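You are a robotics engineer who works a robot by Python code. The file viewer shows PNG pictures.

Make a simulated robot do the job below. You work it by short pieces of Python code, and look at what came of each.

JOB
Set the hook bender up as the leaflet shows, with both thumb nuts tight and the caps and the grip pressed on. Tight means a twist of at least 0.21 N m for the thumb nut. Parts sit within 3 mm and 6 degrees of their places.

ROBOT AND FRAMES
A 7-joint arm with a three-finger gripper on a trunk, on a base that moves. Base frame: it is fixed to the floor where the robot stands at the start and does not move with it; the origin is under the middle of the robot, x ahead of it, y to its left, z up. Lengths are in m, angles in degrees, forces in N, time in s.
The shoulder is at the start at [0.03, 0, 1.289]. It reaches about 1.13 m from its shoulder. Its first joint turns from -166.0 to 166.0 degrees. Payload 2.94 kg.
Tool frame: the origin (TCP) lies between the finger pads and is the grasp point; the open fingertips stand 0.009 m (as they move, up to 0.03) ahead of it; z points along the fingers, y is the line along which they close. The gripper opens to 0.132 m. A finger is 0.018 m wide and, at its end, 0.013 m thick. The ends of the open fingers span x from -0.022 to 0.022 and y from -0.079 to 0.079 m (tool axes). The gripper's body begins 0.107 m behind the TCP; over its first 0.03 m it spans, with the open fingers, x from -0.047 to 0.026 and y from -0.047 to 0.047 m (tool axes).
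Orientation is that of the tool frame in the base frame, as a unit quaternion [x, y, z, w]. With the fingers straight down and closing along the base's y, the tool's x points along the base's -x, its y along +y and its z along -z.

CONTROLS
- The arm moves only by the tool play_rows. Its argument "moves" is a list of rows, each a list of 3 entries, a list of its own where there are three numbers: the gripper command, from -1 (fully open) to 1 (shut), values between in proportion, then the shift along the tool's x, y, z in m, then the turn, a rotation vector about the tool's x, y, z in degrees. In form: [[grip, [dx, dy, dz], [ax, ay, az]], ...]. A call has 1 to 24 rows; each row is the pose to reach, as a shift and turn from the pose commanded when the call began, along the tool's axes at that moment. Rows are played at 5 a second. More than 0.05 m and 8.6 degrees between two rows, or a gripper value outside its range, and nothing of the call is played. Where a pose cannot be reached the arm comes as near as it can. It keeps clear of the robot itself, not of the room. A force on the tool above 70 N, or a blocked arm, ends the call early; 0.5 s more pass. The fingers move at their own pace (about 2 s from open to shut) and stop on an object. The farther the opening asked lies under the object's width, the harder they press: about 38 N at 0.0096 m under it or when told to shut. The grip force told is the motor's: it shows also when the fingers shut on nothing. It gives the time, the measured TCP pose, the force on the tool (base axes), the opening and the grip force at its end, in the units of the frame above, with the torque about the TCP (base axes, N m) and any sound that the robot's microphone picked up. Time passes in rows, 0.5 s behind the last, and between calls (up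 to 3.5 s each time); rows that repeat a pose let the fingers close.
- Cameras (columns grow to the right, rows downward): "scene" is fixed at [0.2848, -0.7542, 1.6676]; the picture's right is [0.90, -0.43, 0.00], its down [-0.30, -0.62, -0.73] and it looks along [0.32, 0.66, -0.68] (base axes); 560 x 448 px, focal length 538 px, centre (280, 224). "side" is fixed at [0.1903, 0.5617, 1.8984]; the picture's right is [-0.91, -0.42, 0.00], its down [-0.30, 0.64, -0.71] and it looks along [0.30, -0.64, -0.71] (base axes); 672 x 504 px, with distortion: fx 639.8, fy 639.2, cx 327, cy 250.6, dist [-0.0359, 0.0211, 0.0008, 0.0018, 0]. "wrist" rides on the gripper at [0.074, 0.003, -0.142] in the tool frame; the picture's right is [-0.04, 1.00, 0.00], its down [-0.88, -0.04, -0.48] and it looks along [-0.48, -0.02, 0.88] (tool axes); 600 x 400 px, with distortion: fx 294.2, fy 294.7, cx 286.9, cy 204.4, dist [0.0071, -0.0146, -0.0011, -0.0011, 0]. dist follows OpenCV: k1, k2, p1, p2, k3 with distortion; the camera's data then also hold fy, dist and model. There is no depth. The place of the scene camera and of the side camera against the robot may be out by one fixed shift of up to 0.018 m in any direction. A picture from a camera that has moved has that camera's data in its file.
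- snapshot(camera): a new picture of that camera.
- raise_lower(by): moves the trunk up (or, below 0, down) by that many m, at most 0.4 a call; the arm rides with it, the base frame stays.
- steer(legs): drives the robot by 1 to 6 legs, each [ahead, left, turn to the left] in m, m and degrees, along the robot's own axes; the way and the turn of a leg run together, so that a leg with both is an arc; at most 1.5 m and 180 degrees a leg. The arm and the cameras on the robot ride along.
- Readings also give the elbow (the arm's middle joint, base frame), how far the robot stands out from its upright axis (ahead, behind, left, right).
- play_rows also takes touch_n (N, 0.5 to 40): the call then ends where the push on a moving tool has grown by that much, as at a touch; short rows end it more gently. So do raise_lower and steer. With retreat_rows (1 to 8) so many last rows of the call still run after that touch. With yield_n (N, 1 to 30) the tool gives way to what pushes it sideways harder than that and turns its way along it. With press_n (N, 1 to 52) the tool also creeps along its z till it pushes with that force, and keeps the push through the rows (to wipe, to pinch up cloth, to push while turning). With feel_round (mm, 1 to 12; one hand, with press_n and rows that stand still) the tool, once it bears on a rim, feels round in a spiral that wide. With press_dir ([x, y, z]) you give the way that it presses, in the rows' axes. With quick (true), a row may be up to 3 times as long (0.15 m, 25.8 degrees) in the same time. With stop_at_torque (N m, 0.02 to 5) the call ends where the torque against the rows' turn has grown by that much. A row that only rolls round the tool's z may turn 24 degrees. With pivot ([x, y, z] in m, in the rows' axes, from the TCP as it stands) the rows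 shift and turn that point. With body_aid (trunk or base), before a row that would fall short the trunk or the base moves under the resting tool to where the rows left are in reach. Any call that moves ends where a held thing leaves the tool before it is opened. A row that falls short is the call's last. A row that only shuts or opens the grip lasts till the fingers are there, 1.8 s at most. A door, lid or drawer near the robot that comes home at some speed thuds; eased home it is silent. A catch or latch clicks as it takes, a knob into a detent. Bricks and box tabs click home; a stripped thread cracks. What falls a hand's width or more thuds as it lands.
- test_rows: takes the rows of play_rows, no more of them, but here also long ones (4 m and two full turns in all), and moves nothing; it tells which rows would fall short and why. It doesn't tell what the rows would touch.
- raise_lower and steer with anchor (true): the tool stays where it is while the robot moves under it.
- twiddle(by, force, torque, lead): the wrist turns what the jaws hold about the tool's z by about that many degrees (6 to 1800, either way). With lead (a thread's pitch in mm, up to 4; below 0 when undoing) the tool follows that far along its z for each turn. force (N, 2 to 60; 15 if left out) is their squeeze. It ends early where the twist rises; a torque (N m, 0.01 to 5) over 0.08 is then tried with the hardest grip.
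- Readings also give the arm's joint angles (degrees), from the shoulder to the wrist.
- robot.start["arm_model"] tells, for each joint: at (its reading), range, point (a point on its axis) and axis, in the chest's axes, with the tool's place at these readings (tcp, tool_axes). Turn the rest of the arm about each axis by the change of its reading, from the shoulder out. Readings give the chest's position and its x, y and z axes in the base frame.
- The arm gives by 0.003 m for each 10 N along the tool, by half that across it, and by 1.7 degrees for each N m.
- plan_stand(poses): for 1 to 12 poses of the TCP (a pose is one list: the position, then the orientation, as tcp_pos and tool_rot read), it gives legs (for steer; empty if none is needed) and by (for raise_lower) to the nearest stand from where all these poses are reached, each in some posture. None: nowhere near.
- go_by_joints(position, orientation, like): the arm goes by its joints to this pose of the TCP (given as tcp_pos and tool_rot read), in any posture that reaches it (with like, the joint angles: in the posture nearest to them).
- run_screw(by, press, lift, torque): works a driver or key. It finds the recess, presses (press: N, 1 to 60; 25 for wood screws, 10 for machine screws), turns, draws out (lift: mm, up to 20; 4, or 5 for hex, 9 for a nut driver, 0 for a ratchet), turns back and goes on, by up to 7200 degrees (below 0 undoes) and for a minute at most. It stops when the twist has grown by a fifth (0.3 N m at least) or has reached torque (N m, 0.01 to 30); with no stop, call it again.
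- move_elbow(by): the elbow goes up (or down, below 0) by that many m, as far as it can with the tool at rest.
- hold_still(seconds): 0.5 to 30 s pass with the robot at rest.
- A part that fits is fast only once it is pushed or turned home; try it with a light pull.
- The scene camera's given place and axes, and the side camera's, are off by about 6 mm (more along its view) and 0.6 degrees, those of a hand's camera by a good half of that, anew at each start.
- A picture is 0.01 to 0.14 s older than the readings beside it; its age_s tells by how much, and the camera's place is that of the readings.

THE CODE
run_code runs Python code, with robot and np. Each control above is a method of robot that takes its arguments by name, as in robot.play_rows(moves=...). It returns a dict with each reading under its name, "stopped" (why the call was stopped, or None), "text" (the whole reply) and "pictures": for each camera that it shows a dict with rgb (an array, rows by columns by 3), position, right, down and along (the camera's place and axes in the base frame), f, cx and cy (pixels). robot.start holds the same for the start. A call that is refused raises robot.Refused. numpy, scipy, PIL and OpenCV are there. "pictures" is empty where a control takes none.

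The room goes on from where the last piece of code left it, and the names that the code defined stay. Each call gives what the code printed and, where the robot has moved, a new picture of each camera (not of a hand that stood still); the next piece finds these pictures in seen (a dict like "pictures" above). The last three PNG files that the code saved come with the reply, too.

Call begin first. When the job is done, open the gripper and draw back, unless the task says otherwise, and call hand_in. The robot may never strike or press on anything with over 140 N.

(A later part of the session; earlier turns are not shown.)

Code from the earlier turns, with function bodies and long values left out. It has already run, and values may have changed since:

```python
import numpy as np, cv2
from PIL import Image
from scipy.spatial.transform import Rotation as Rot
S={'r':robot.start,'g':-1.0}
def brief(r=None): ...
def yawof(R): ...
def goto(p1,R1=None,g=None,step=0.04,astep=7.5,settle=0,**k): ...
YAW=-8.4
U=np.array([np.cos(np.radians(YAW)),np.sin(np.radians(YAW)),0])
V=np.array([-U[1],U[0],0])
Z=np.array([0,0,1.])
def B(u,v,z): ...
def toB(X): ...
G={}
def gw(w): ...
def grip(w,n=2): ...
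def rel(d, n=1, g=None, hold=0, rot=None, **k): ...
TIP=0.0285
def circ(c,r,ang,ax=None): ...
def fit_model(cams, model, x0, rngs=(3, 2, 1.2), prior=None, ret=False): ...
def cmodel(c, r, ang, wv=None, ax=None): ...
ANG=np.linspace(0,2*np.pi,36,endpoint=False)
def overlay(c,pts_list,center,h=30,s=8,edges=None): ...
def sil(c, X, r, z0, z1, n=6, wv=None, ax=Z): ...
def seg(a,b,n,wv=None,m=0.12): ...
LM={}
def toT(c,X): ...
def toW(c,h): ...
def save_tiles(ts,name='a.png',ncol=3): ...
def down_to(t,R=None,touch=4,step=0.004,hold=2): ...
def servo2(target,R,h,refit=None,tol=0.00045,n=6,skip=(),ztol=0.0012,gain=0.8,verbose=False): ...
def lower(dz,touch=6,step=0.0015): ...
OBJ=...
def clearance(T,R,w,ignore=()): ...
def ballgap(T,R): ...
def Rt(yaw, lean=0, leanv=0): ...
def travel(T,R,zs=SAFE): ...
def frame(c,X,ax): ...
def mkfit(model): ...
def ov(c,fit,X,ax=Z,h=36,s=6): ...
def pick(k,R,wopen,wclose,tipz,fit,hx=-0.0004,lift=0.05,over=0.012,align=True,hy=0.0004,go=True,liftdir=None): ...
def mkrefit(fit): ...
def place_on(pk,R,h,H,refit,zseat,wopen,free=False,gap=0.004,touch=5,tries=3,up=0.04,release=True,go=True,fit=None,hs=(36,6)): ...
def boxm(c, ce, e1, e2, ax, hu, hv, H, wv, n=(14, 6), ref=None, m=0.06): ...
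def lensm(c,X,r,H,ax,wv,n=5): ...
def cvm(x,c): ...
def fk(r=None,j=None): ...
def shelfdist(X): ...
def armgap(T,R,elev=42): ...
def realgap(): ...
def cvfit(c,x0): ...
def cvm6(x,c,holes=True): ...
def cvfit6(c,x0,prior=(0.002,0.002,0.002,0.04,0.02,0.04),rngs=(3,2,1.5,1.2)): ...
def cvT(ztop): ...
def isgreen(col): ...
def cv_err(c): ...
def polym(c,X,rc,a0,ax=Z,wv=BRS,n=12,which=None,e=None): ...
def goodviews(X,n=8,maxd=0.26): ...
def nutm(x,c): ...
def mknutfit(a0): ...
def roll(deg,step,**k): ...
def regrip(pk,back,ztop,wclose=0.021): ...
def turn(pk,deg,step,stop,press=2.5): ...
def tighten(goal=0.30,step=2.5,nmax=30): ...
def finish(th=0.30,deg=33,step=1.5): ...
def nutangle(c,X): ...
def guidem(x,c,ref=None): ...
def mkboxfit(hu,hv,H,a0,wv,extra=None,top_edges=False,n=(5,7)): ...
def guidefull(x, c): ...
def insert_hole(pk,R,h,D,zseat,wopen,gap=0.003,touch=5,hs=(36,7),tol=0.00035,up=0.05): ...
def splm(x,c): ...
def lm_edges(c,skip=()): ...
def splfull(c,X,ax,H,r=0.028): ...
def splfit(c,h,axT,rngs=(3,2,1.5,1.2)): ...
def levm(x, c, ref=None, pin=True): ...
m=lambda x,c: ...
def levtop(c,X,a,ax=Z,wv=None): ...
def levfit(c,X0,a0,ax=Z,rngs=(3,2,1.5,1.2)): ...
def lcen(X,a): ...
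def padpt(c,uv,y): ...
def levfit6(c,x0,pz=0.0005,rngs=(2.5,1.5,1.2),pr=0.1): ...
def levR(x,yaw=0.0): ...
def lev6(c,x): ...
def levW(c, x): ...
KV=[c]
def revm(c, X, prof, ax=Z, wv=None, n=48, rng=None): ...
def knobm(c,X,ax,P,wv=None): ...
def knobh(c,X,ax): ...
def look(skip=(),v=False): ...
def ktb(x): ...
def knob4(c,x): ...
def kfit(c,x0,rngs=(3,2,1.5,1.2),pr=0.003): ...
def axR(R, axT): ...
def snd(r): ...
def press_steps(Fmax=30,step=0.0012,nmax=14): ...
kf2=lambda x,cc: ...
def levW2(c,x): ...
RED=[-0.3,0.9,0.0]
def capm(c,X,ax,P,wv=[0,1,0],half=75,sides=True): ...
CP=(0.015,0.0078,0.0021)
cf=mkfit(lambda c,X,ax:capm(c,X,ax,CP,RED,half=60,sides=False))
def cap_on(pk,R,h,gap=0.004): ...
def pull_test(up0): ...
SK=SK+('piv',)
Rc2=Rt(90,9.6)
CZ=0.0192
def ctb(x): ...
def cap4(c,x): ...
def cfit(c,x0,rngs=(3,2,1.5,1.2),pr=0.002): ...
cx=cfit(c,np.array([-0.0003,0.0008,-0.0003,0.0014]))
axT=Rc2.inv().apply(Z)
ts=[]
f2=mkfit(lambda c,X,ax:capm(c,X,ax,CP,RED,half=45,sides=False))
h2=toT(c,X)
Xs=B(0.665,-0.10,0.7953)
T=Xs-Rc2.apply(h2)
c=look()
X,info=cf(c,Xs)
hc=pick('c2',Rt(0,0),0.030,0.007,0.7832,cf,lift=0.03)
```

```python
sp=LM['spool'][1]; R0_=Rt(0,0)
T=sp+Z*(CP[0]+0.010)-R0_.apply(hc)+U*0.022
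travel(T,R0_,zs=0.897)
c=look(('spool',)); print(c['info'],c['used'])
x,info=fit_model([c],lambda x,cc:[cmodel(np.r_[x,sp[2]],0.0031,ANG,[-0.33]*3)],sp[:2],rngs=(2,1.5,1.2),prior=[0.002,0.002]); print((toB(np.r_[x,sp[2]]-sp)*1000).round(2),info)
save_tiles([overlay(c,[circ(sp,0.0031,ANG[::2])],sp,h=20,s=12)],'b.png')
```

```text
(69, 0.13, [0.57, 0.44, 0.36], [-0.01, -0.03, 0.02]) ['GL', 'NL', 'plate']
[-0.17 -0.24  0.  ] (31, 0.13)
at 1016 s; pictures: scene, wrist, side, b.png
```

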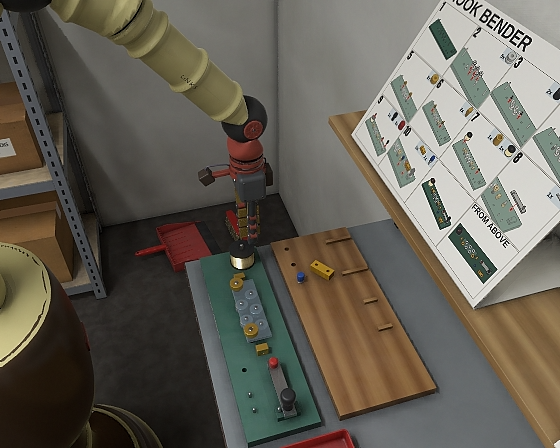

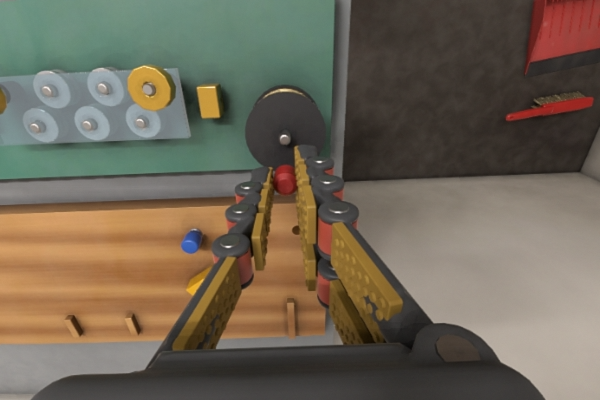

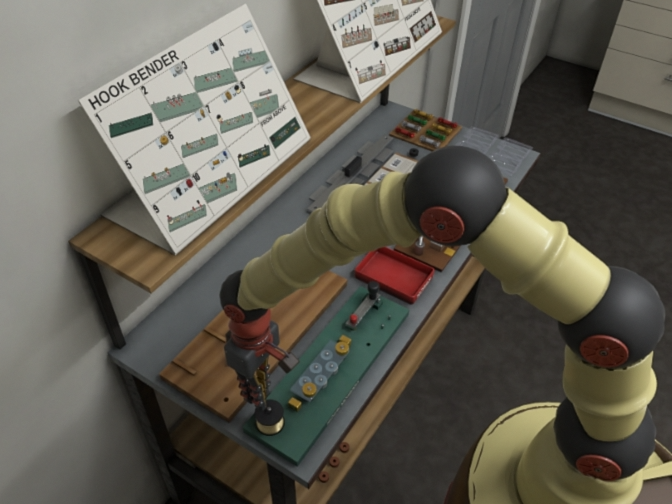

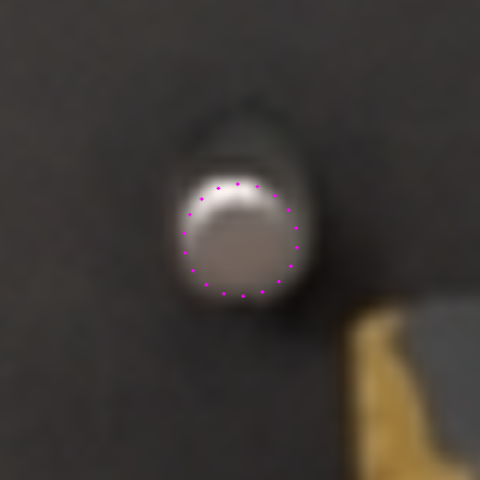

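```python
t=sp+Z*(CP[0]+0.004)
rel(t+Z*0.003-toW(c,hc),4,hold=2,touch_n=4)
c,_=servo2(t,R0_,hc,None,skip=('spool',),tol=0.00035,n=8)
st=lower(0.009,touch=4,step=0.001)
c=look(('spool',)); e=toW(c,hc)-Z*CP[0]-sp; print('bottom - pin top',(toB(e)*1000).round(2),c['info'])
h1=mkrefit(cf)(c,hc); print((h1*1000).round(2),S['fi'])
if e[2]<-0.003 and not st:
    rel([*(-e[:2]*0.5),0],1)
    st=lower(0.005,touch=4,step=0.001); print(snd(S['r']))
    tot=press_steps(18,step=0.0012,nmax=12)
    c=look(('spool',)); print('top',toB(toW(c,hc)))
save_tiles([ov(c,cf,toW(c,hc),c['R'].apply(S['axT']),40,6)])
```

```text
servo end 5 [-0.1   0.16 -0.58] h [-0.16  0.84 16.38] [-0.01  0.09  0.09] (85, 0.08)
lower 9.0 free z 0.8593 F [0.1, 0.12, 0.21] T [0.0, 0.02, 0.0] w 0.0146 [] None
bottom - pin top [-0.26 -0.59 -4.5 ] (81, 0.15, [0.68, -0.52, -0.21], [-0.01, -0.04, 0.01])
[ 0.46  1.63 16.38] (15, 0.26)
lower 5.0 free z 0.8543 F [-0.16, -0.28, 0.14] T [0.03, 0.02, 0.02] w 0.0146 [] None
[]
cmd -1.2 z 0.8546 F [-1.79, -0.07, 2.1] T [0.0, 0.07, 0.01] w 0.0146 [] None
cmd -2.4 z 0.8544 F [-2.72, 0.12, 6.19] T [0.0, 0.08, -0.01] w 0.0146 [] None
cmd -3.6 z 0.8545 F [-2.96, -0.9, 8.63] T [-0.08, 0.11, -0.01] w 0.0146 ['heard: snap'] None
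cmd -4.8 z 0.8545 F [-3.12, -1.49, 11.02] T [-0.09, 0.06, 0.02] w 0.0146 [] None
cmd -6.0 z 0.8545 F [-5.34, -0.41, 13.22] T [-0.05, 0.13, -0.03] w 0.0146 [] None
cmd -7.2 z 0.8544 F [-7.18, 0.15, 16.2] T [-0.06, 0.21, 0.01] w 0.0146 [] None
cmd -8.4 z 0.8543 F [-7.53, 0.13, 18.07] T [-0.03, 0.21, -0.01] w 0.0146 [] None
top [0.5502 0.1011 0.8377]
at 1031 s; pictures: scene, wrist, side, a.png
```

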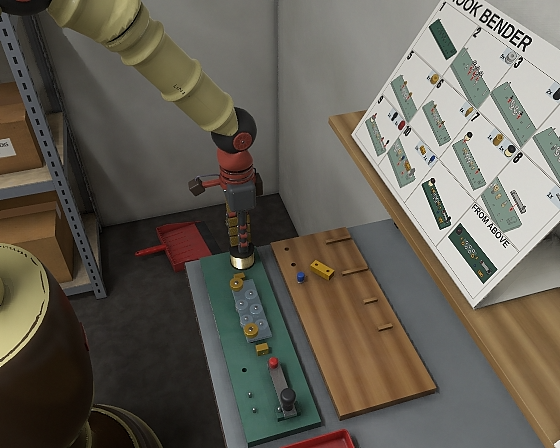

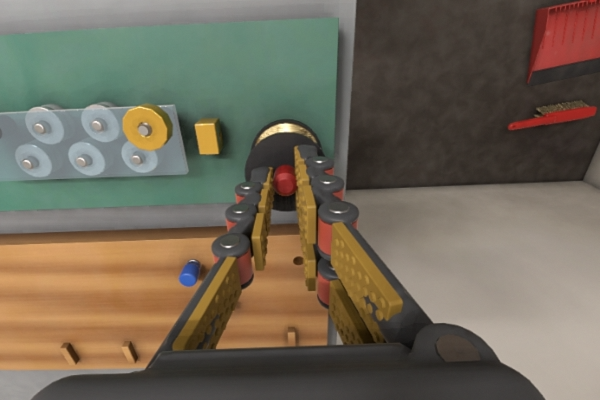

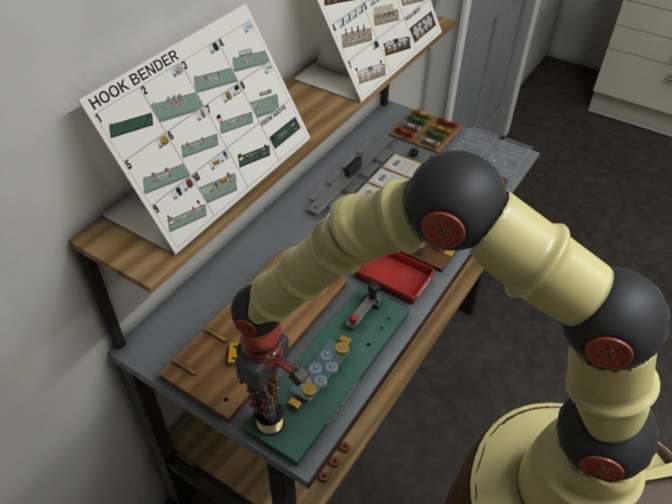

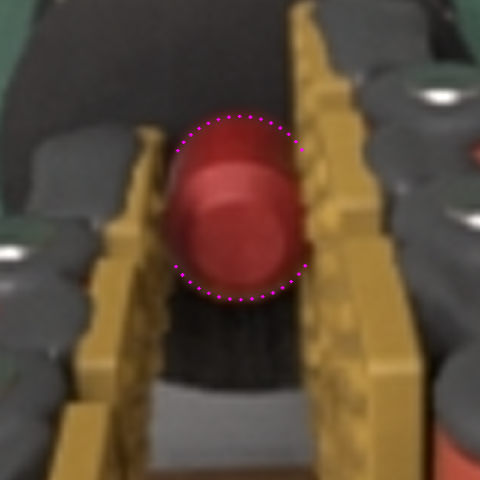

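```python
pull_test(0.007)
grip(0.028,3); rel(Z*0.045,5,hold=2); brief()
c=look(('spool',)); X,info=cf(c,np.r_[sp[:2],0.8372]); print(toB(X),info)
ts=[ov(c,cf,X,Z,50,5)]
SK=SK+('spool',); OBJ['CapS']=(toB(sp)[:2],0.008,0.838)
# views of the yellow block and the blue pin
YV=[]
for (u_,v_,z_,yw,ln) in [(0.70,0.06,0.897,0,4),(0.69,-0.03,0.86,0,4),(0.66,0.075,0.86,60,0),(0.66,-0.06,0.86,-60,0)]:
    T=B(u_,v_,z_); R=Rt(yw,ln); print(ballgap(T,R),clearance(T,R,0.028))
    goto(T,R,settle=3); c=look(); print(c['info'],c['used']); YV.append(c)
ym=(G['yb1']+G['yb2'])/2
save_tiles([overlay(c,[],ym-U*0.02,h=85,s=4) for c in YV],'b.png',2); save_tiles(ts)
```

```text
unload 0.8549 [-1.55, 1.9, 2.9] []
pull 0.8549 [-1.84, 1.06, 1.67] []
pull 0.8549 [-2.25, 0.93, 1.96] []
pull 0.8549 [-1.8, 0.35, -0.91] []
pull 0.8549 [-3.61, 1.79, -3.17] []
back 0.8549 [-3.06, 1.01, -1.35] []
back 0.8549 [-3.1, 0.99, 1.42] []
back 0.8549 [-3.61, 0.43, 3.63] []
t=1042.7 p [0.5585 0.0186 0.8975] z [-0.    -0.002 -1.   ] yaw -8.5 F [-0.3, 0.5, -0.2] T [0.01, 0.0, 0.02] w 0.0277 0.0 stop None
[0.5495 0.1006 0.8372] (25, 0.28)
57.8 (np.float64(64.1), 'blue', np.float64(86.5))
(0, 0) []
44.3 (np.float64(27.1), 'blue', np.float64(49.5))
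(0, 0) []
54.9 (np.float64(34.5), 'yb1', np.float64(51.0))
(0, 0) []
54.9 (np.float64(33.6), 'blue', np.float64(51.0))
(102, 0.14, [0.21, -0.17, 0.06], [0.04, 0.01, 0.02]) ['GR', 'NR', 'plate', 'rnd', 'y1', 'y2']
at 1053 s; pictures: scene, wrist, side, b.png, a.png
```

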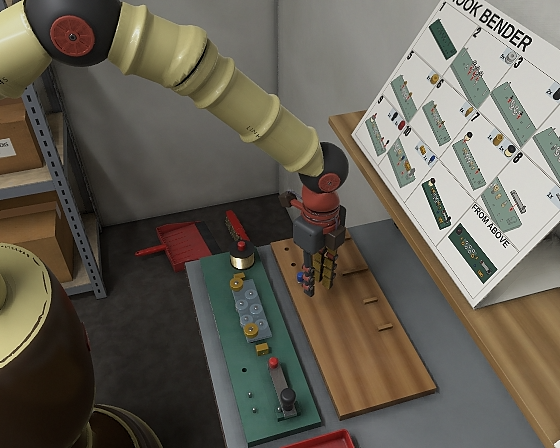

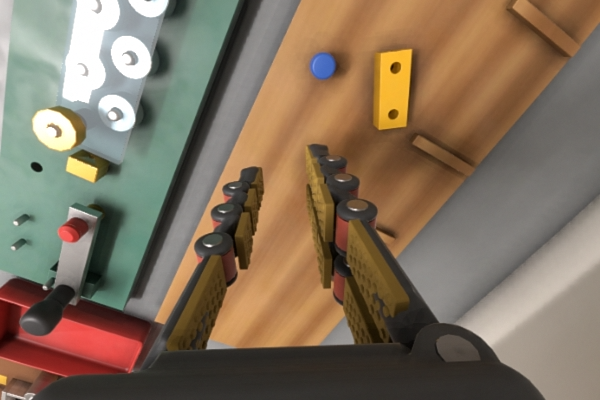

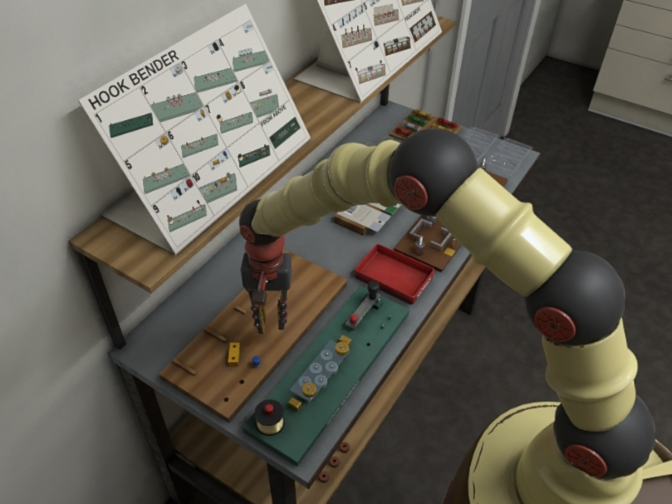

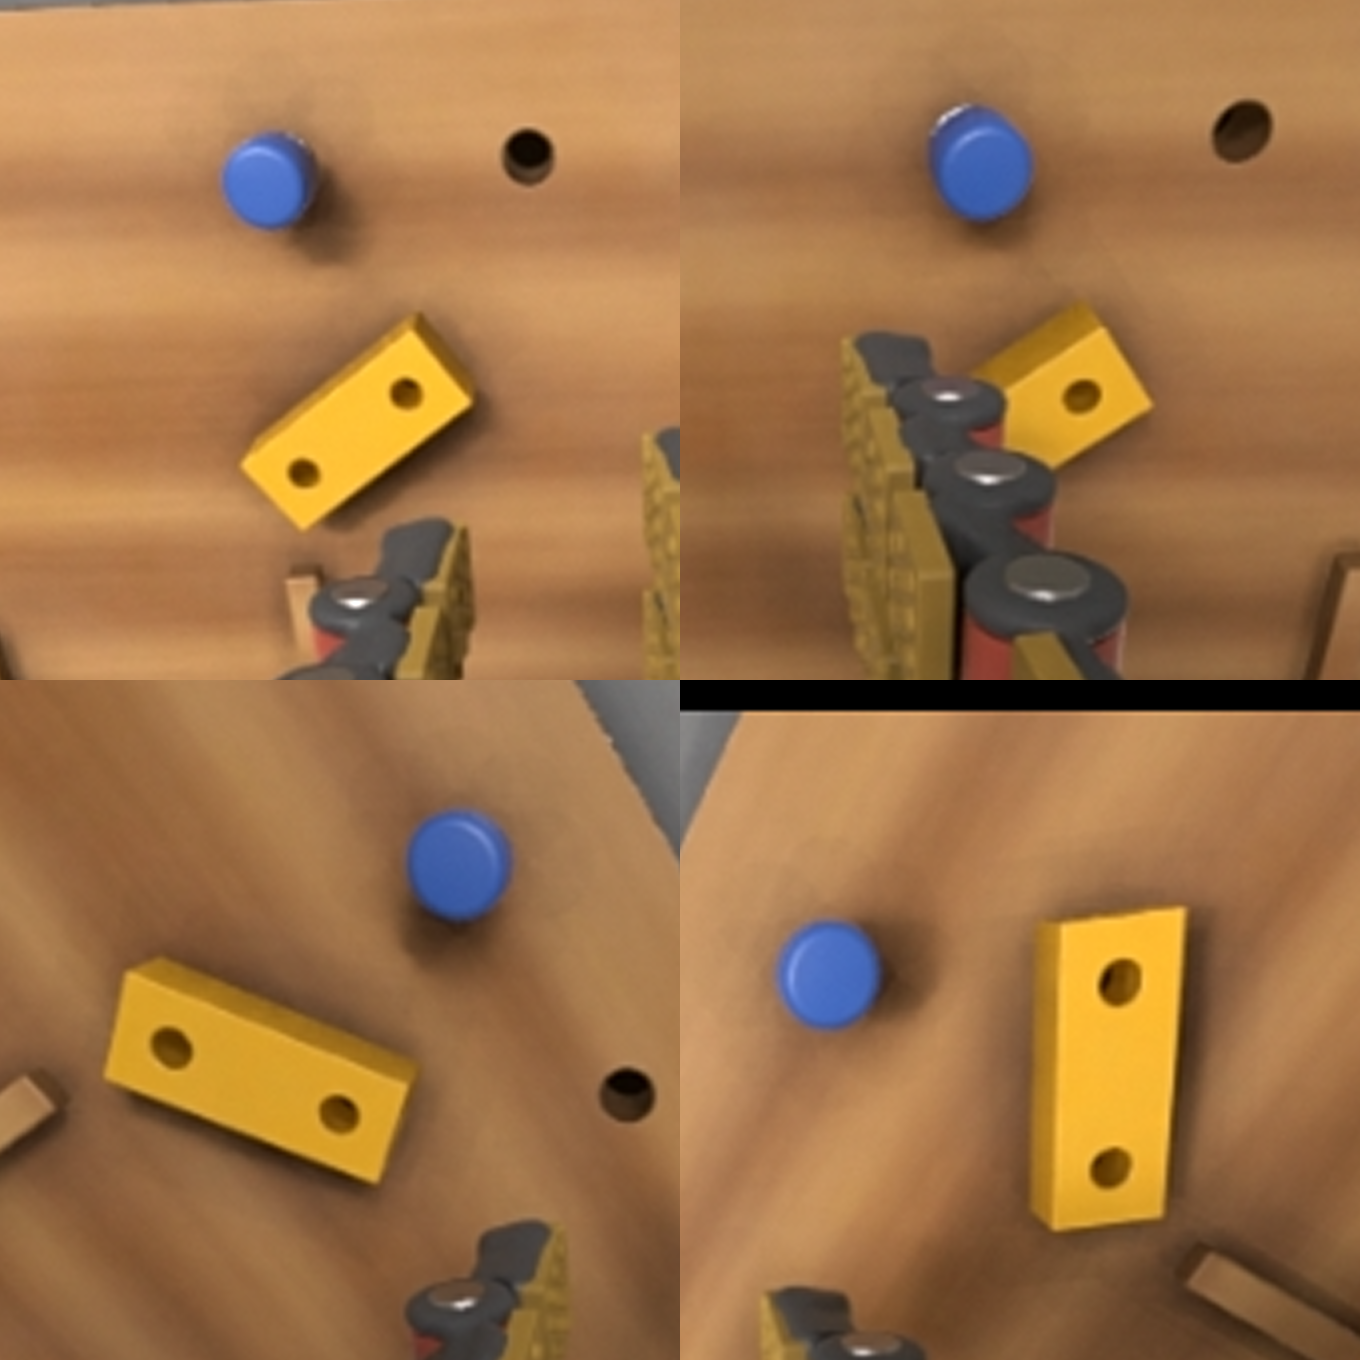

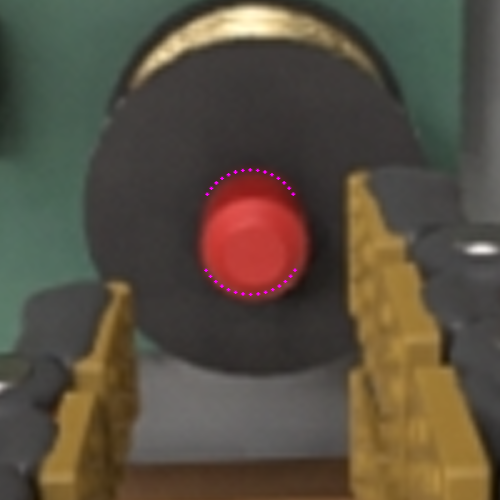

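```python
import os
print([(f,Image.open(f).size) for f in os.listdir('.') if f.endswith('.png')]); print(os.getcwd())
YB=[0,-0.5,0.85]
def ybm(c,X,e1,e2,ax,P,holes=True):
    hl_,hw_,H,rh,o1,o2=P
    out=[]
    q=[X+e1*hl_-e2*hw_,X+e1*hl_+e2*hw_,X-e1*hl_+e2*hw_,X-e1*hl_-e2*hw_]
    for i in range(4): out.append(seg(q[i],q[(i+1)%4],(6,12)[i%2],None,0.12))
    for sg in (1,-1): out.append(cmodel(X+e1*(sg*0.015+o1)+e2*o2,rh,ANG[::2],[0.5,0.5,0],(e1,e2)))
    return out
def ybw(c,x):
    a=x[3]; e1=np.cos(a)*U+np.sin(a)*V; return ybm(c,x[:3],e1,np.cross(Z,e1),Z,(x[4],x[5],0.016,x[6],x[7],x[8]))
d=toB(G['yb1']-G['yb2']); a0=np.arctan2(d[1],d[0]); print(np.degrees(a0))
ids=[0,2,3]; cams=[YV[i] for i in ids]
def m(x,c):
    j=[id(q) for q in cams].index(id(c)); xx=x[:9].copy(); xx[:2]+=x[9+2*j:11+2*j]; return ybw(c,xx)
x,info=fit_model(cams,m,np.r_[ym,a0,0.025,0.009,0.0033,0,0,np.zeros(6)],rngs=(3,2,1.5,1.2),prior=np.r_[[0.003]*3,0.05,[0.002]*5,[0.0004]*6])
print(toB(x[:3]),np.degrees(x[3]),(x[4:]*1000).round(2),info); YX=x[:9].copy()
ts=[overlay(c,[q[0] for q in m(x,c)],x[:3],h=50,s=4) for c in cams]
BL=[0.7,0,-0.7]
cams2=YV+[KV[5]]
def blm(c,X,r,ax=Z): return [cmodel(X-ax*0.001,r,np.radians(np.linspace(-85,85,17)),BL,frame(c,X,ax))]+sil(c,X,r,-0.012,-0.002,4,BL,ax)
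xb,info=fit_model(cams2,lambda x,cc:blm(cc,x[:3],x[3]),np.r_[G['blue'],0.007],rngs=(3,2,1.5,1.2),prior=[0.003]*4); print(toB(xb[:3]),xb[3],info)
ts+=[overlay(c,[q[0] for q in blm(c,xb[:3],xb[3])],xb[:3]-Z*0.01,h=25,s=8) for c in [YV[0],YV[1],KV[5]]]
save_tiles(ts)
```

```text
[('a.png', (500, 500)), ('c.png', (1650, 750)), ('b.png', (1360, 1360))]
/workdir/runs/start0
124.50542493482679
[0.7058 0.0183 0.7972] 124.50753022985049 [24.92  9.99  3.51 -0.04 -0.03  0.95 -0.22 -0.21  0.32  0.02 -0.02] (231, 0.07)
[0.6543 0.0091 0.8025] 0.007720999697354526 (129, 0.26)
at 1053 s; pictures: a.png
```

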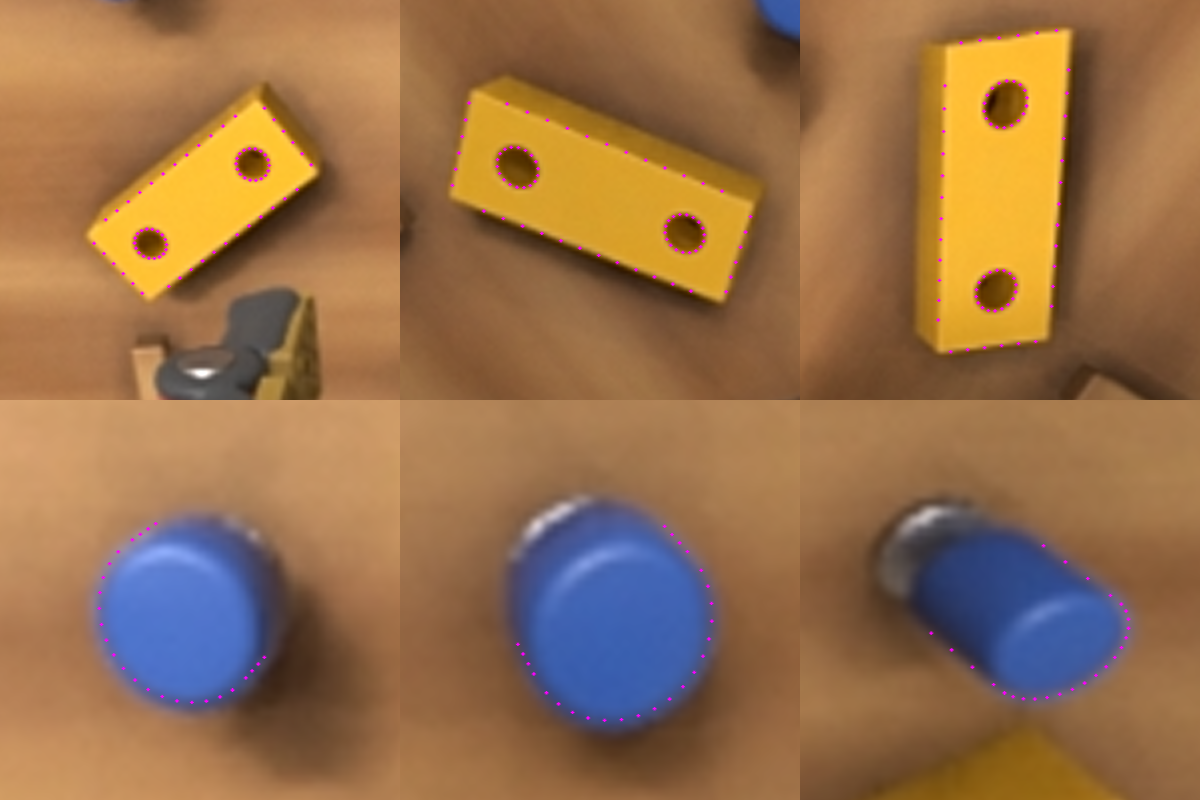

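```python
YP=(0.025,0.010,0.016,0.0035,0,0)
ay=YX[3]; e1w=np.cos(ay)*U+np.sin(ay)*V; e2w=np.cross(Z,e1w)
Ry=Rot.from_rotvec(e2w*np.radians(4.6))*Rt(np.degrees(ay)-180)
print(Ry.as_matrix().round(3), toB(Ry.as_matrix()[:,0]))
XY=np.r_[YX[:2],0.7968]
hw=np.array([0.0,0.0005,TIP-(XY[2]-0.7845)]); T=XY-Ry.apply(hw)
print(clearance(T,Ry,0.032,('yb1','yb2','ybm')),[ballgap(T+Z*d,Ry) for d in (0,0.01,0.025,0.05)])
def ybW(c,x,z):
    a=x[2]; e1=np.cos(a)*U+np.sin(a)*V; q=ybm(c,np.r_[x[:2],z],e1,np.cross(Z,e1),Z,YP); return q
def yfitW(c,x0,z=0.7968,use=(0,1,2,3,4,5),rngs=(3,2,1.5,1.2)):
    x,info=fit_model([c],lambda x,cc:[ybW(cc,x,z)[i] for i in use],x0,rngs=rngs,prior=[0.003,0.003,0.04]); print('block',toB(np.r_[x[:2],z]),np.degrees(x[2]).round(2),info); return x
grip(0.032,2)
goto(T+Z*0.035,Ry,step=0.02,settle=2); print(realgap())
c=look(); yx=yfitW(c,np.r_[XY[:2],ay]); XY=np.r_[yx[:2],0.7968]
c,_=servo2(XY+Z*0.024,Ry,hw,tol=0.0007,n=3,ztol=0.002)
yx=yfitW(c,yx); XY=np.r_[yx[:2],0.7968]
ts=[overlay(c,[q[0] for q in ybW(c,yx,0.7968)],XY,h=55,s=4)]
r=down_to(XY-c['R'].apply(hw)); print(realgap())
c=look(); yx=yfitW(c,yx); XY=np.r_[yx[:2],0.7968]; print((toT(c,XY)*1000).round(2),'yaw err',np.degrees(yx[2])-180-(yawof(c['R'])-YAW))
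ts.append(overlay(c,[q[0] for q in ybW(c,yx,0.7968)],XY,h=55,s=4)); save_tiles(ts)
```

```text
[[-0.439  0.898  0.035]
 [ 0.895  0.44  -0.072]
 [-0.08  -0.    -0.997]] [-0.5647  0.8214 -0.0802]
(np.float64(8.1), 'blue', np.float64(2.3)) [np.float64(15.6), np.float64(15.6), np.float64(17.0), np.float64(27.0)]
(np.float64(20.8), array([0.6901, 0.0375, 1.1138]), np.float64(44.7))
block [0.7059 0.0189 0.7968] 124.61 (75, 0.1)
servo end 3 [ 1.12 -1.41 -0.69] h [ 0.   0.5 16.2] [0.03 0.17 0.16] (0, 0)
block [0.7058 0.0186 0.7968] 124.43 (71, 0.08)
(np.float64(15.1), array([0.6919, 0.0371, 1.08  ]), np.float64(47.1))
block [0.7063 0.0181 0.7968] 124.33 (74, 0.12)
[-0.01  0.01 16.46] yaw err -0.019938787036956285
at 1060 s; pictures: scene, wrist, side, a.png
```

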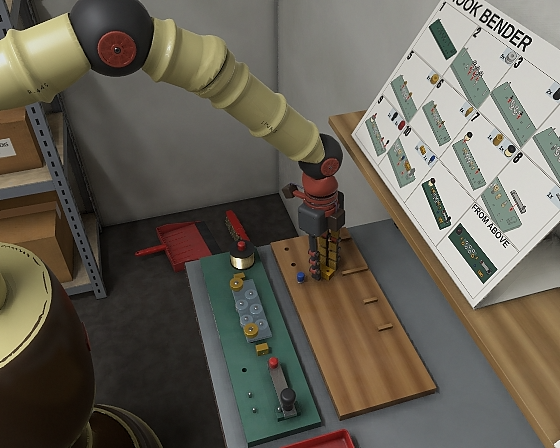

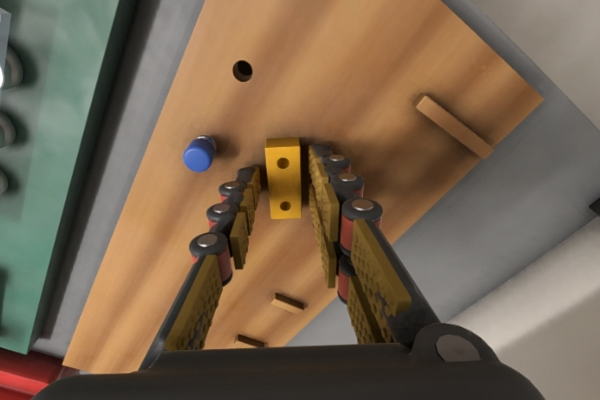

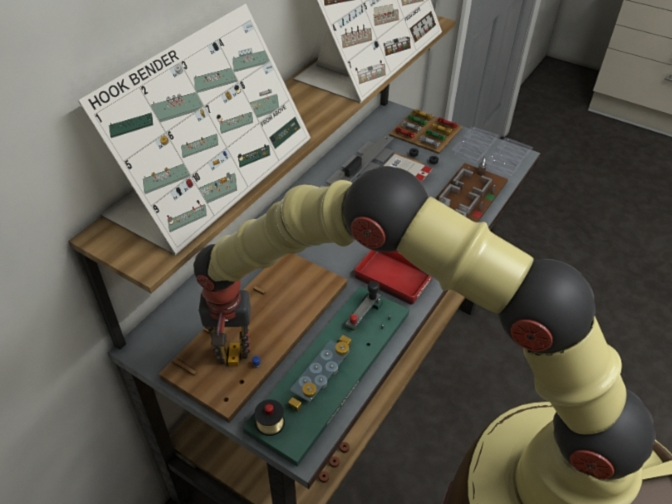

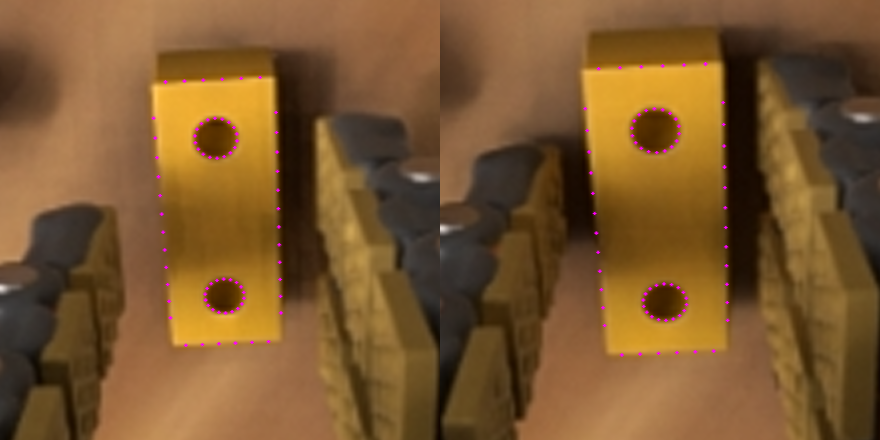

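```python
grip(0.012,4); brief()
c=look(); yx=yfitW(c,yx,use=(0,2,4,5)); XY=np.r_[yx[:2],0.7968]
a=yx[2]; e1=np.cos(a)*U+np.sin(a)*V; RY0=c['R'].inv()*Rot.from_matrix(np.c_[e1,np.cross(Z,e1),Z]); YH=np.r_[toT(c,XY),0,0,0]
def yb6(c,x):
    X=toW(c,x[:3]); e1,e2,ax=(c['R']*Rot.from_rotvec(x[3:6])*RY0).as_matrix().T
    q=ybm(c,X,e1,e2,ax,YP)
    return [q[0],q[2],q[4],q[5],seg(X+e1*0.025-e2*0.01-ax*0.016,X+e1*0.025+e2*0.01-ax*0.016,6,None,0.12)]
def yfit6(c,x0,rngs=(2.5,1.5,1.2)):
    x,info=fit_model([c],lambda x,cc:yb6(cc,x),x0,rngs=rngs,prior=[0.002,0.002,0.0003,0.01,0.02,0.03])
    e1,e2,ax=(c['R']*Rot.from_rotvec(x[3:6])*RY0).as_matrix().T
    print('block',(x[:3]*1000).round(2),np.degrees(x[3:]).round(2),'yaw %.2f pitch %.2f roll %.2f'%(np.degrees(np.arctan2(e1@V,e1@U)),np.degrees(e1[2]),np.degrees(e2[2])),info); return x
YH1=yfit6(c,YH); ts=[overlay(c,[q[0] for q in yb6(c,YH1)],toW(c,YH[:3]),h=55,s=4)]
rel(Z*0.035-U*0.006,5,hold=2); brief()
c=look(); YH2=yfit6(c,YH1); ts.append(overlay(c,[q[0] for q in yb6(c,YH2)],toW(c,YH[:3]),h=55,s=4))
for k in ('yb1','yb2','ybm'): OBJ.pop(k,None)
ya,yb_=LM['y1'][1],LM['y2'][1]; YC=(ya+yb_)/2; d=toB(ya-yb_); print(np.degrees(np.arctan2(d[1],d[0])),np.linalg.norm(d))
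def ybR(x,yaw=89.72):
    a=np.radians(yaw); e1=np.cos(a)*U+np.sin(a)*V
    return Rot.from_matrix(np.c_[e1,np.cross(Z,e1),Z])*(Rot.from_rotvec(x[3:6])*RY0).inv()
Ry2=ybR(YH2); Tf=np.r_[YC[:2],0.797]-Ry2.apply(YH2[:3])
print(toB(Tf),[clearance(Tf+Z*d,Ry2,0.028,('Py1','Py2')) for d in (0,0.015,0.03,0.05)])
save_tiles(ts)
```

```text
t=1062.2 p [ 0.7006 -0.0847  0.8132] z [ 0.034 -0.073 -0.997] yaw -64.1 F [0.4, 0.6, 0.4] T [0.02, 0.01, 0.0] w 0.0201 28.2 stop None
block [0.7057 0.0178 0.7968] 124.13 (51, 0.11)
block [-0.07 -0.33 16.98] [ 0.08 -0.49 -0.04] yaw 124.16 pitch -0.49 roll 0.08 (60, 0.13)
t=1063.8 p [ 0.6949 -0.0836  0.8465] z [ 0.034 -0.073 -0.997] yaw -64.1 F [-1.2, -0.5, -0.6] T [0.0, 0.03, 0.01] w 0.0201 28.5 stop None
block [-0.12 -0.31 17.13] [ 0.22 -0.59 -0.07] yaw 124.21 pitch -0.57 roll 0.20 (59, 0.11)
89.70639758005255 0.03008476721171851
[ 0.4833 -0.2336  0.8141] [(np.float64(6.2), 'rest1', np.float64(3.7)), (np.float64(7.9), 'rest1', np.float64(18.7)), (np.float64(10.4), 'Knob', np.float64(33.7)), (np.float64(10.8), 'Knob', np.float64(53.7))]
at 1064 s; pictures: scene, wrist, side, a.png
```

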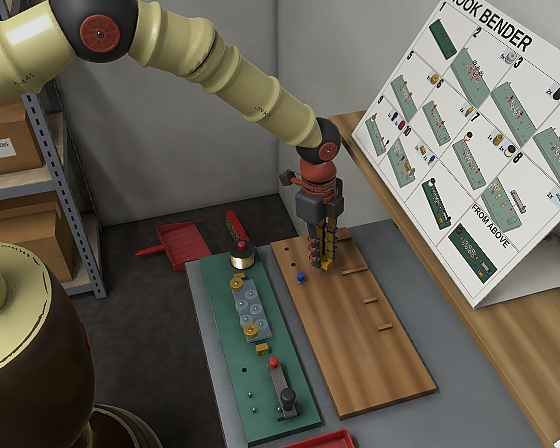

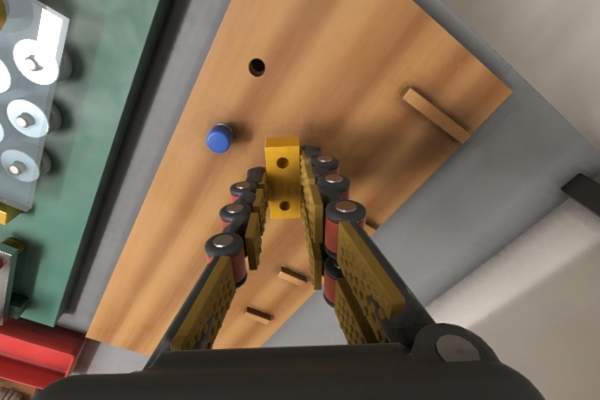

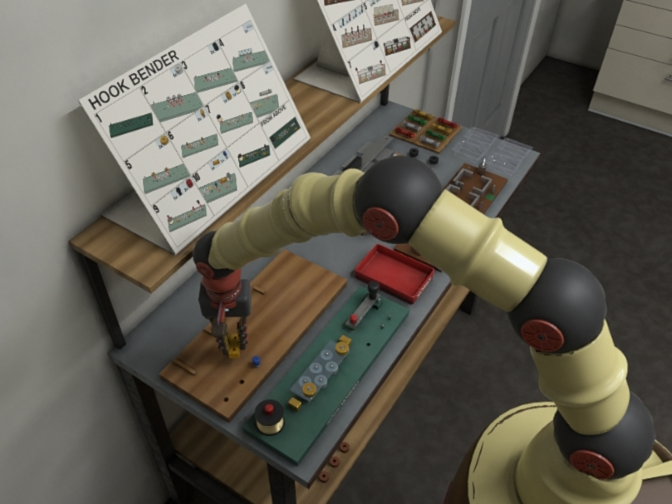

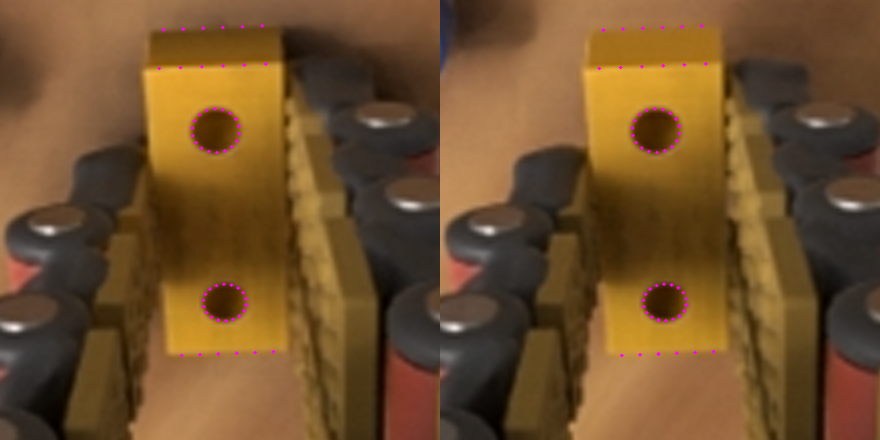

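```python
YH3=np.r_[YH2[:3],0,0,0]; YH3[3:]=YH2[3:]*np.array([0.5,0.3,1]); Ry2=ybR(YH3); hy=YH3[:3].copy()
t=np.r_[YC[:2],0.7925+0.016+0.004]
T=t-Ry2.apply(hy)
goto(B(0.66,0.0,0.90),Ry,step=0.025)
T0=T-V*0.05-U*0.008+Z*0.01
goto(np.r_[T0[:2],0.90],Ry2)
print(clearance(T0,Ry2,0.021,('Py1','Py2')),[clearance(T0+Z*d,Ry2,0.021,('Py1','Py2')) for d in (0.02,0.04)])
T0=T+Z*0.035
goto(np.r_[T0[:2],0.90],Ry2); goto(T0,Ry2,step=0.012,settle=2,touch_n=5); brief()
c=look(('y1','y2','stop'),v=True); YH4=yfit6(c,YH2)
save_tiles([overlay(c,[q[0] for q in yb6(c,YH4)]+[circ(ya,0.002,ANG[::3]),circ(yb_,0.002,ANG[::3])],toW(c,YH[:3])+V*0.01,h=70,s=5)])
```

```text
(np.float64(15.6), 'rest1', np.float64(29.0)) [(np.float64(18.1), 'Knob', np.float64(49.0)), (np.float64(22.9), 'Knob', np.float64(69.0))]
t=1070.5 p [ 0.4446 -0.3006  0.8659] z [-0.008 -0.076 -0.997] yaw -98.5 F [0.3, -1.0, -0.5] T [0.02, 0.01, 0.02] w 0.0196 28.6 stop None
(39, 0.11, [-0.23, 0.47, -0.18], [0.0, 0.01, -0.0]) ['GR', 'plate', 'rnd']
block [-0.28 -0.25 17.38] [ 0.32 -0.78 -0.1 ] yaw 89.72 pitch -0.55 roll 0.14 (60, 0.09)
at 1071 s; pictures: scene, wrist, side, a.png
```

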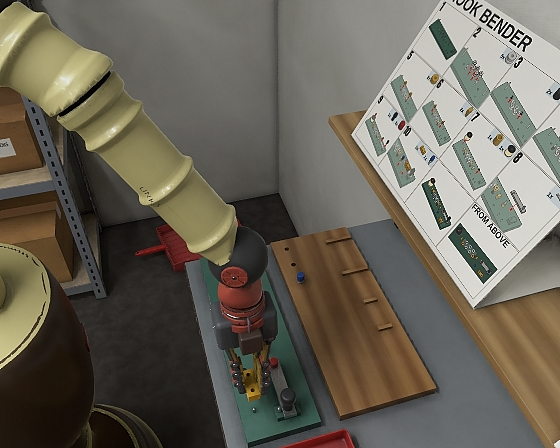

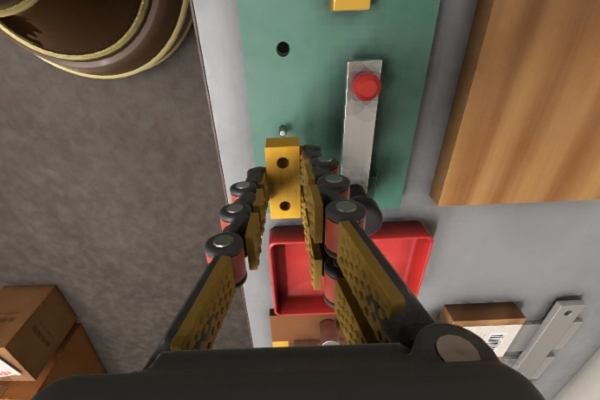

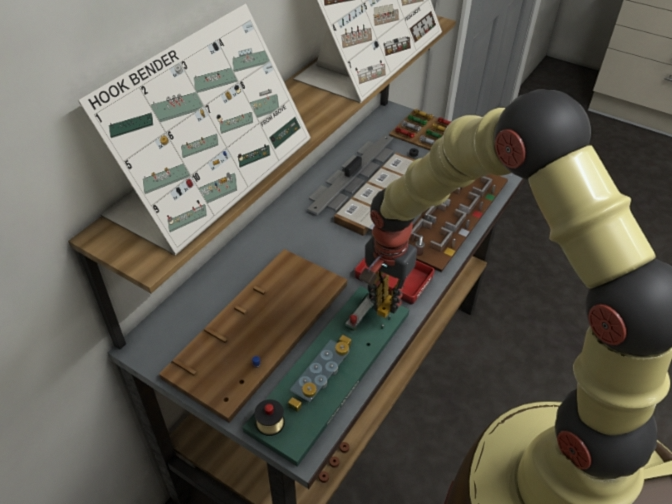

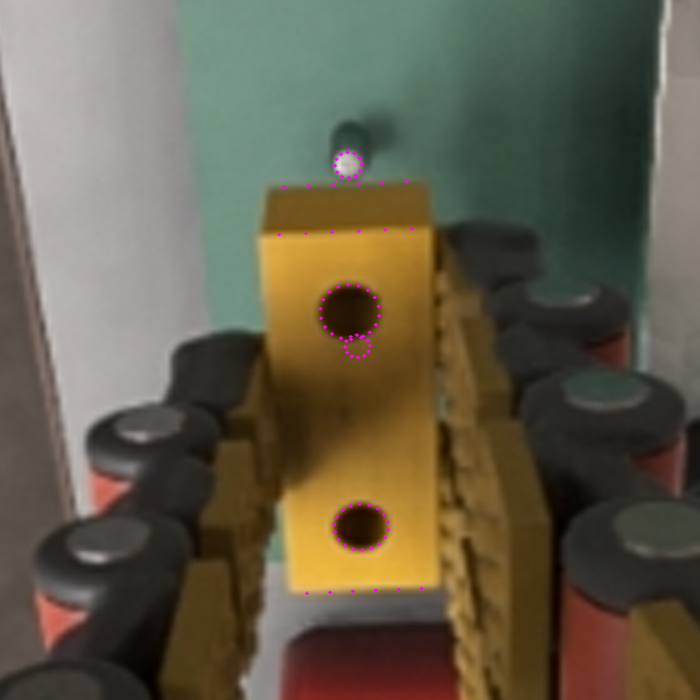

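```python
hy=(YH2[:3]+YH4[:3])/2; sk=('y1','y2','stop')
rel(t+Z*0.002-toW(c,hy),8,hold=2,touch_n=4)
c,_=servo2(t,Ry2,hy,None,skip=sk,tol=0.00035,n=8,verbose=True); print(c['used'])
st=lower(0.009,touch=4,step=0.001)
c=look(sk); YH5=yfit6(c,YH2); e=toW(c,hy)-np.r_[YC[:2],0.797]; print((toB(e)*1000).round(2),c['info'])
if not st and e[2]<0.009:
    rel([*(-e[:2]*0.5),0],1)
    st=lower(e[2]+0.003,touch=4,step=0.001)
    c=look(sk); YH5=yfit6(c,YH2); e=toW(c,hy)-np.r_[YC[:2],0.797]; print((toB(e)*1000).round(2),c['info'])
save_tiles([overlay(c,[q[0] for q in yb6(c,YH5)],toW(c,YH[:3])+V*0.01,h=70,s=5)])
```

```text
servo [-0.07  0.42 -1.36] [-0.2  -0.28 17.25] [-0.08  0.07  0.05] (34, 0.08)
  servo [-0.71 -0.15 -0.3 ] [-0.2  -0.28 17.25] [-0.11 -0.04 -0.02] (40, 0.13)
  servo [ 0.44 -0.05  0.37] [-0.2  -0.28 17.25] [-0.11 -0.03  0.04] (38, 0.13)
  servo [ 0.47  0.41 -0.66] [-0.2  -0.28 17.25] [-0.13 -0.01  0.07] (35, 0.1)
  servo [-0.12 -0.2   0.4 ] [-0.2  -0.28 17.25] [-0.12 -0.04 -0.05] (40, 0.16)
servo end 4 [-0.12 -0.2   0.4 ] h [-0.2  -0.28 17.25] [-0.12 -0.04 -0.05] (40, 0.16)
['GR', 'plate', 'rnd']
lower 9.0 touch z 0.8227 F [-0.4, -3.0, -1.6] T [-0.06, 0.03, 0.01] w 0.0196 [] stopped in row 9: the force on the tool changed by as much as was asked; the commanded pose now lies on the row's line, as far along as the tool got
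block [-0.17 -0.24 17.15] [ 0.36 -0.61 -0.1 ] yaw 89.70 pitch -0.47 roll 0.26 (60, 0.1)
[ 0.52 -0.19  8.28] (35, 0.14, [-0.48, 0.97, 0.5], [-0.0, -0.0, 0.02])
at 1078 s; pictures: scene, wrist, side, a.png
```

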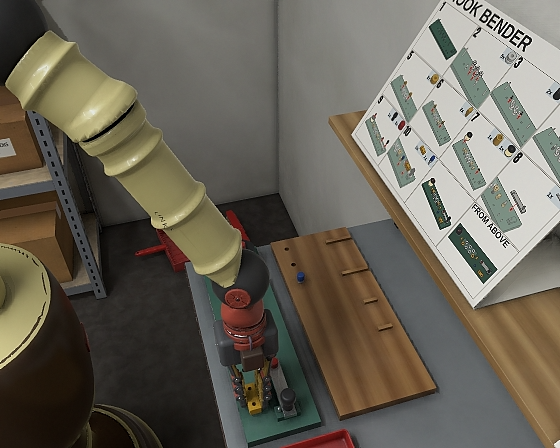

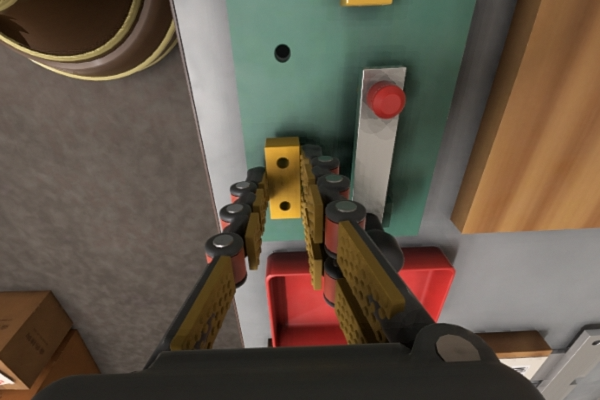

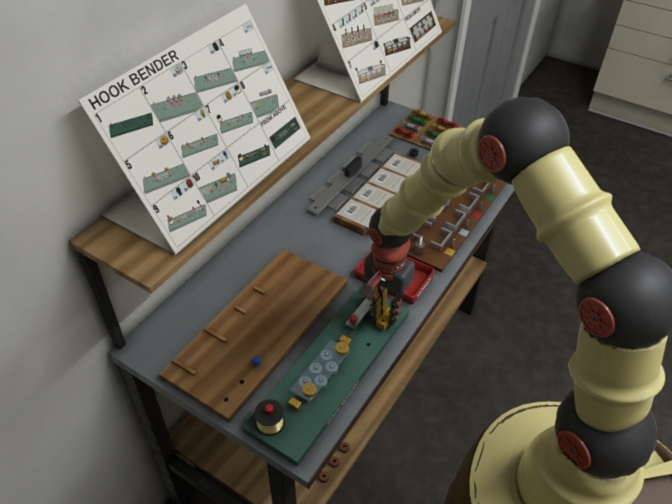

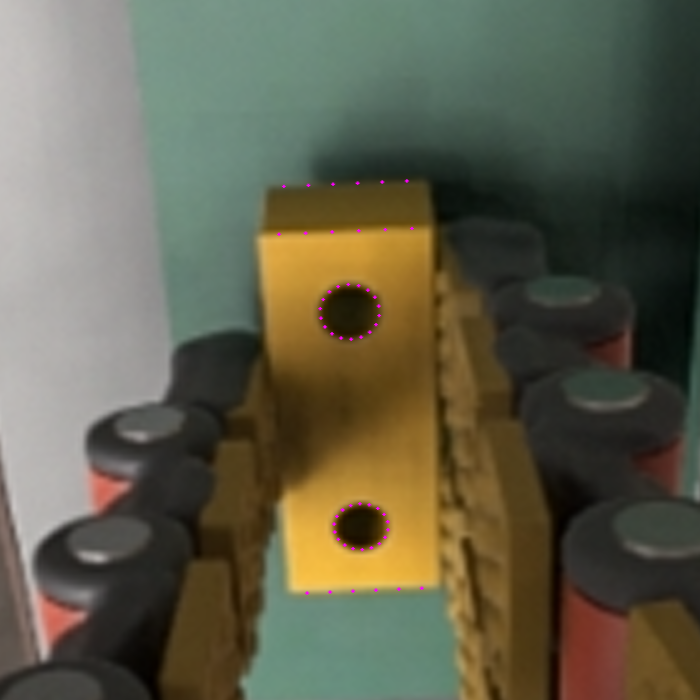

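```python
r=rel(-V*0.0005-U*0.0003,1,hold=3); print(r['mean force'])
for a in range(3):
    st=lower(e[2]+0.003,touch=5,step=0.001)
    c=look(sk); YH5=yfit6(c,YH2); e=toW(c,hy)-np.r_[YC[:2],0.797]; print((toB(e)*1000).round(2),c['info'])
    if e[2]<0.0012: break
    F=np.array(S['r']['wrist_force']); rel([*(F[:2]*0.00015),0],1,hold=1)
save_tiles([overlay(c,[q[0] for q in yb6(c,YH5)],toW(c,YH[:3])+V*0.01,h=70,s=5)])
```

```text
[-0.71, -2.99, -1.43]
lower 11.3 free z 0.8133 F [0.75, -0.63, -0.41] T [0.03, -0.03, 0.01] w 0.0197 [] None
block [-0.22 -0.23 17.35] [ 0.32 -0.85 -0.1 ] yaw 89.63 pitch -0.59 roll 0.22 (59, 0.1)
[-0.52 -0.2  -1.2 ] (34, 0.12, [-0.36, 0.53, -0.55], [0.0, 0.02, -0.0])
at 1082 s; pictures: scene, wrist, side, a.png
```

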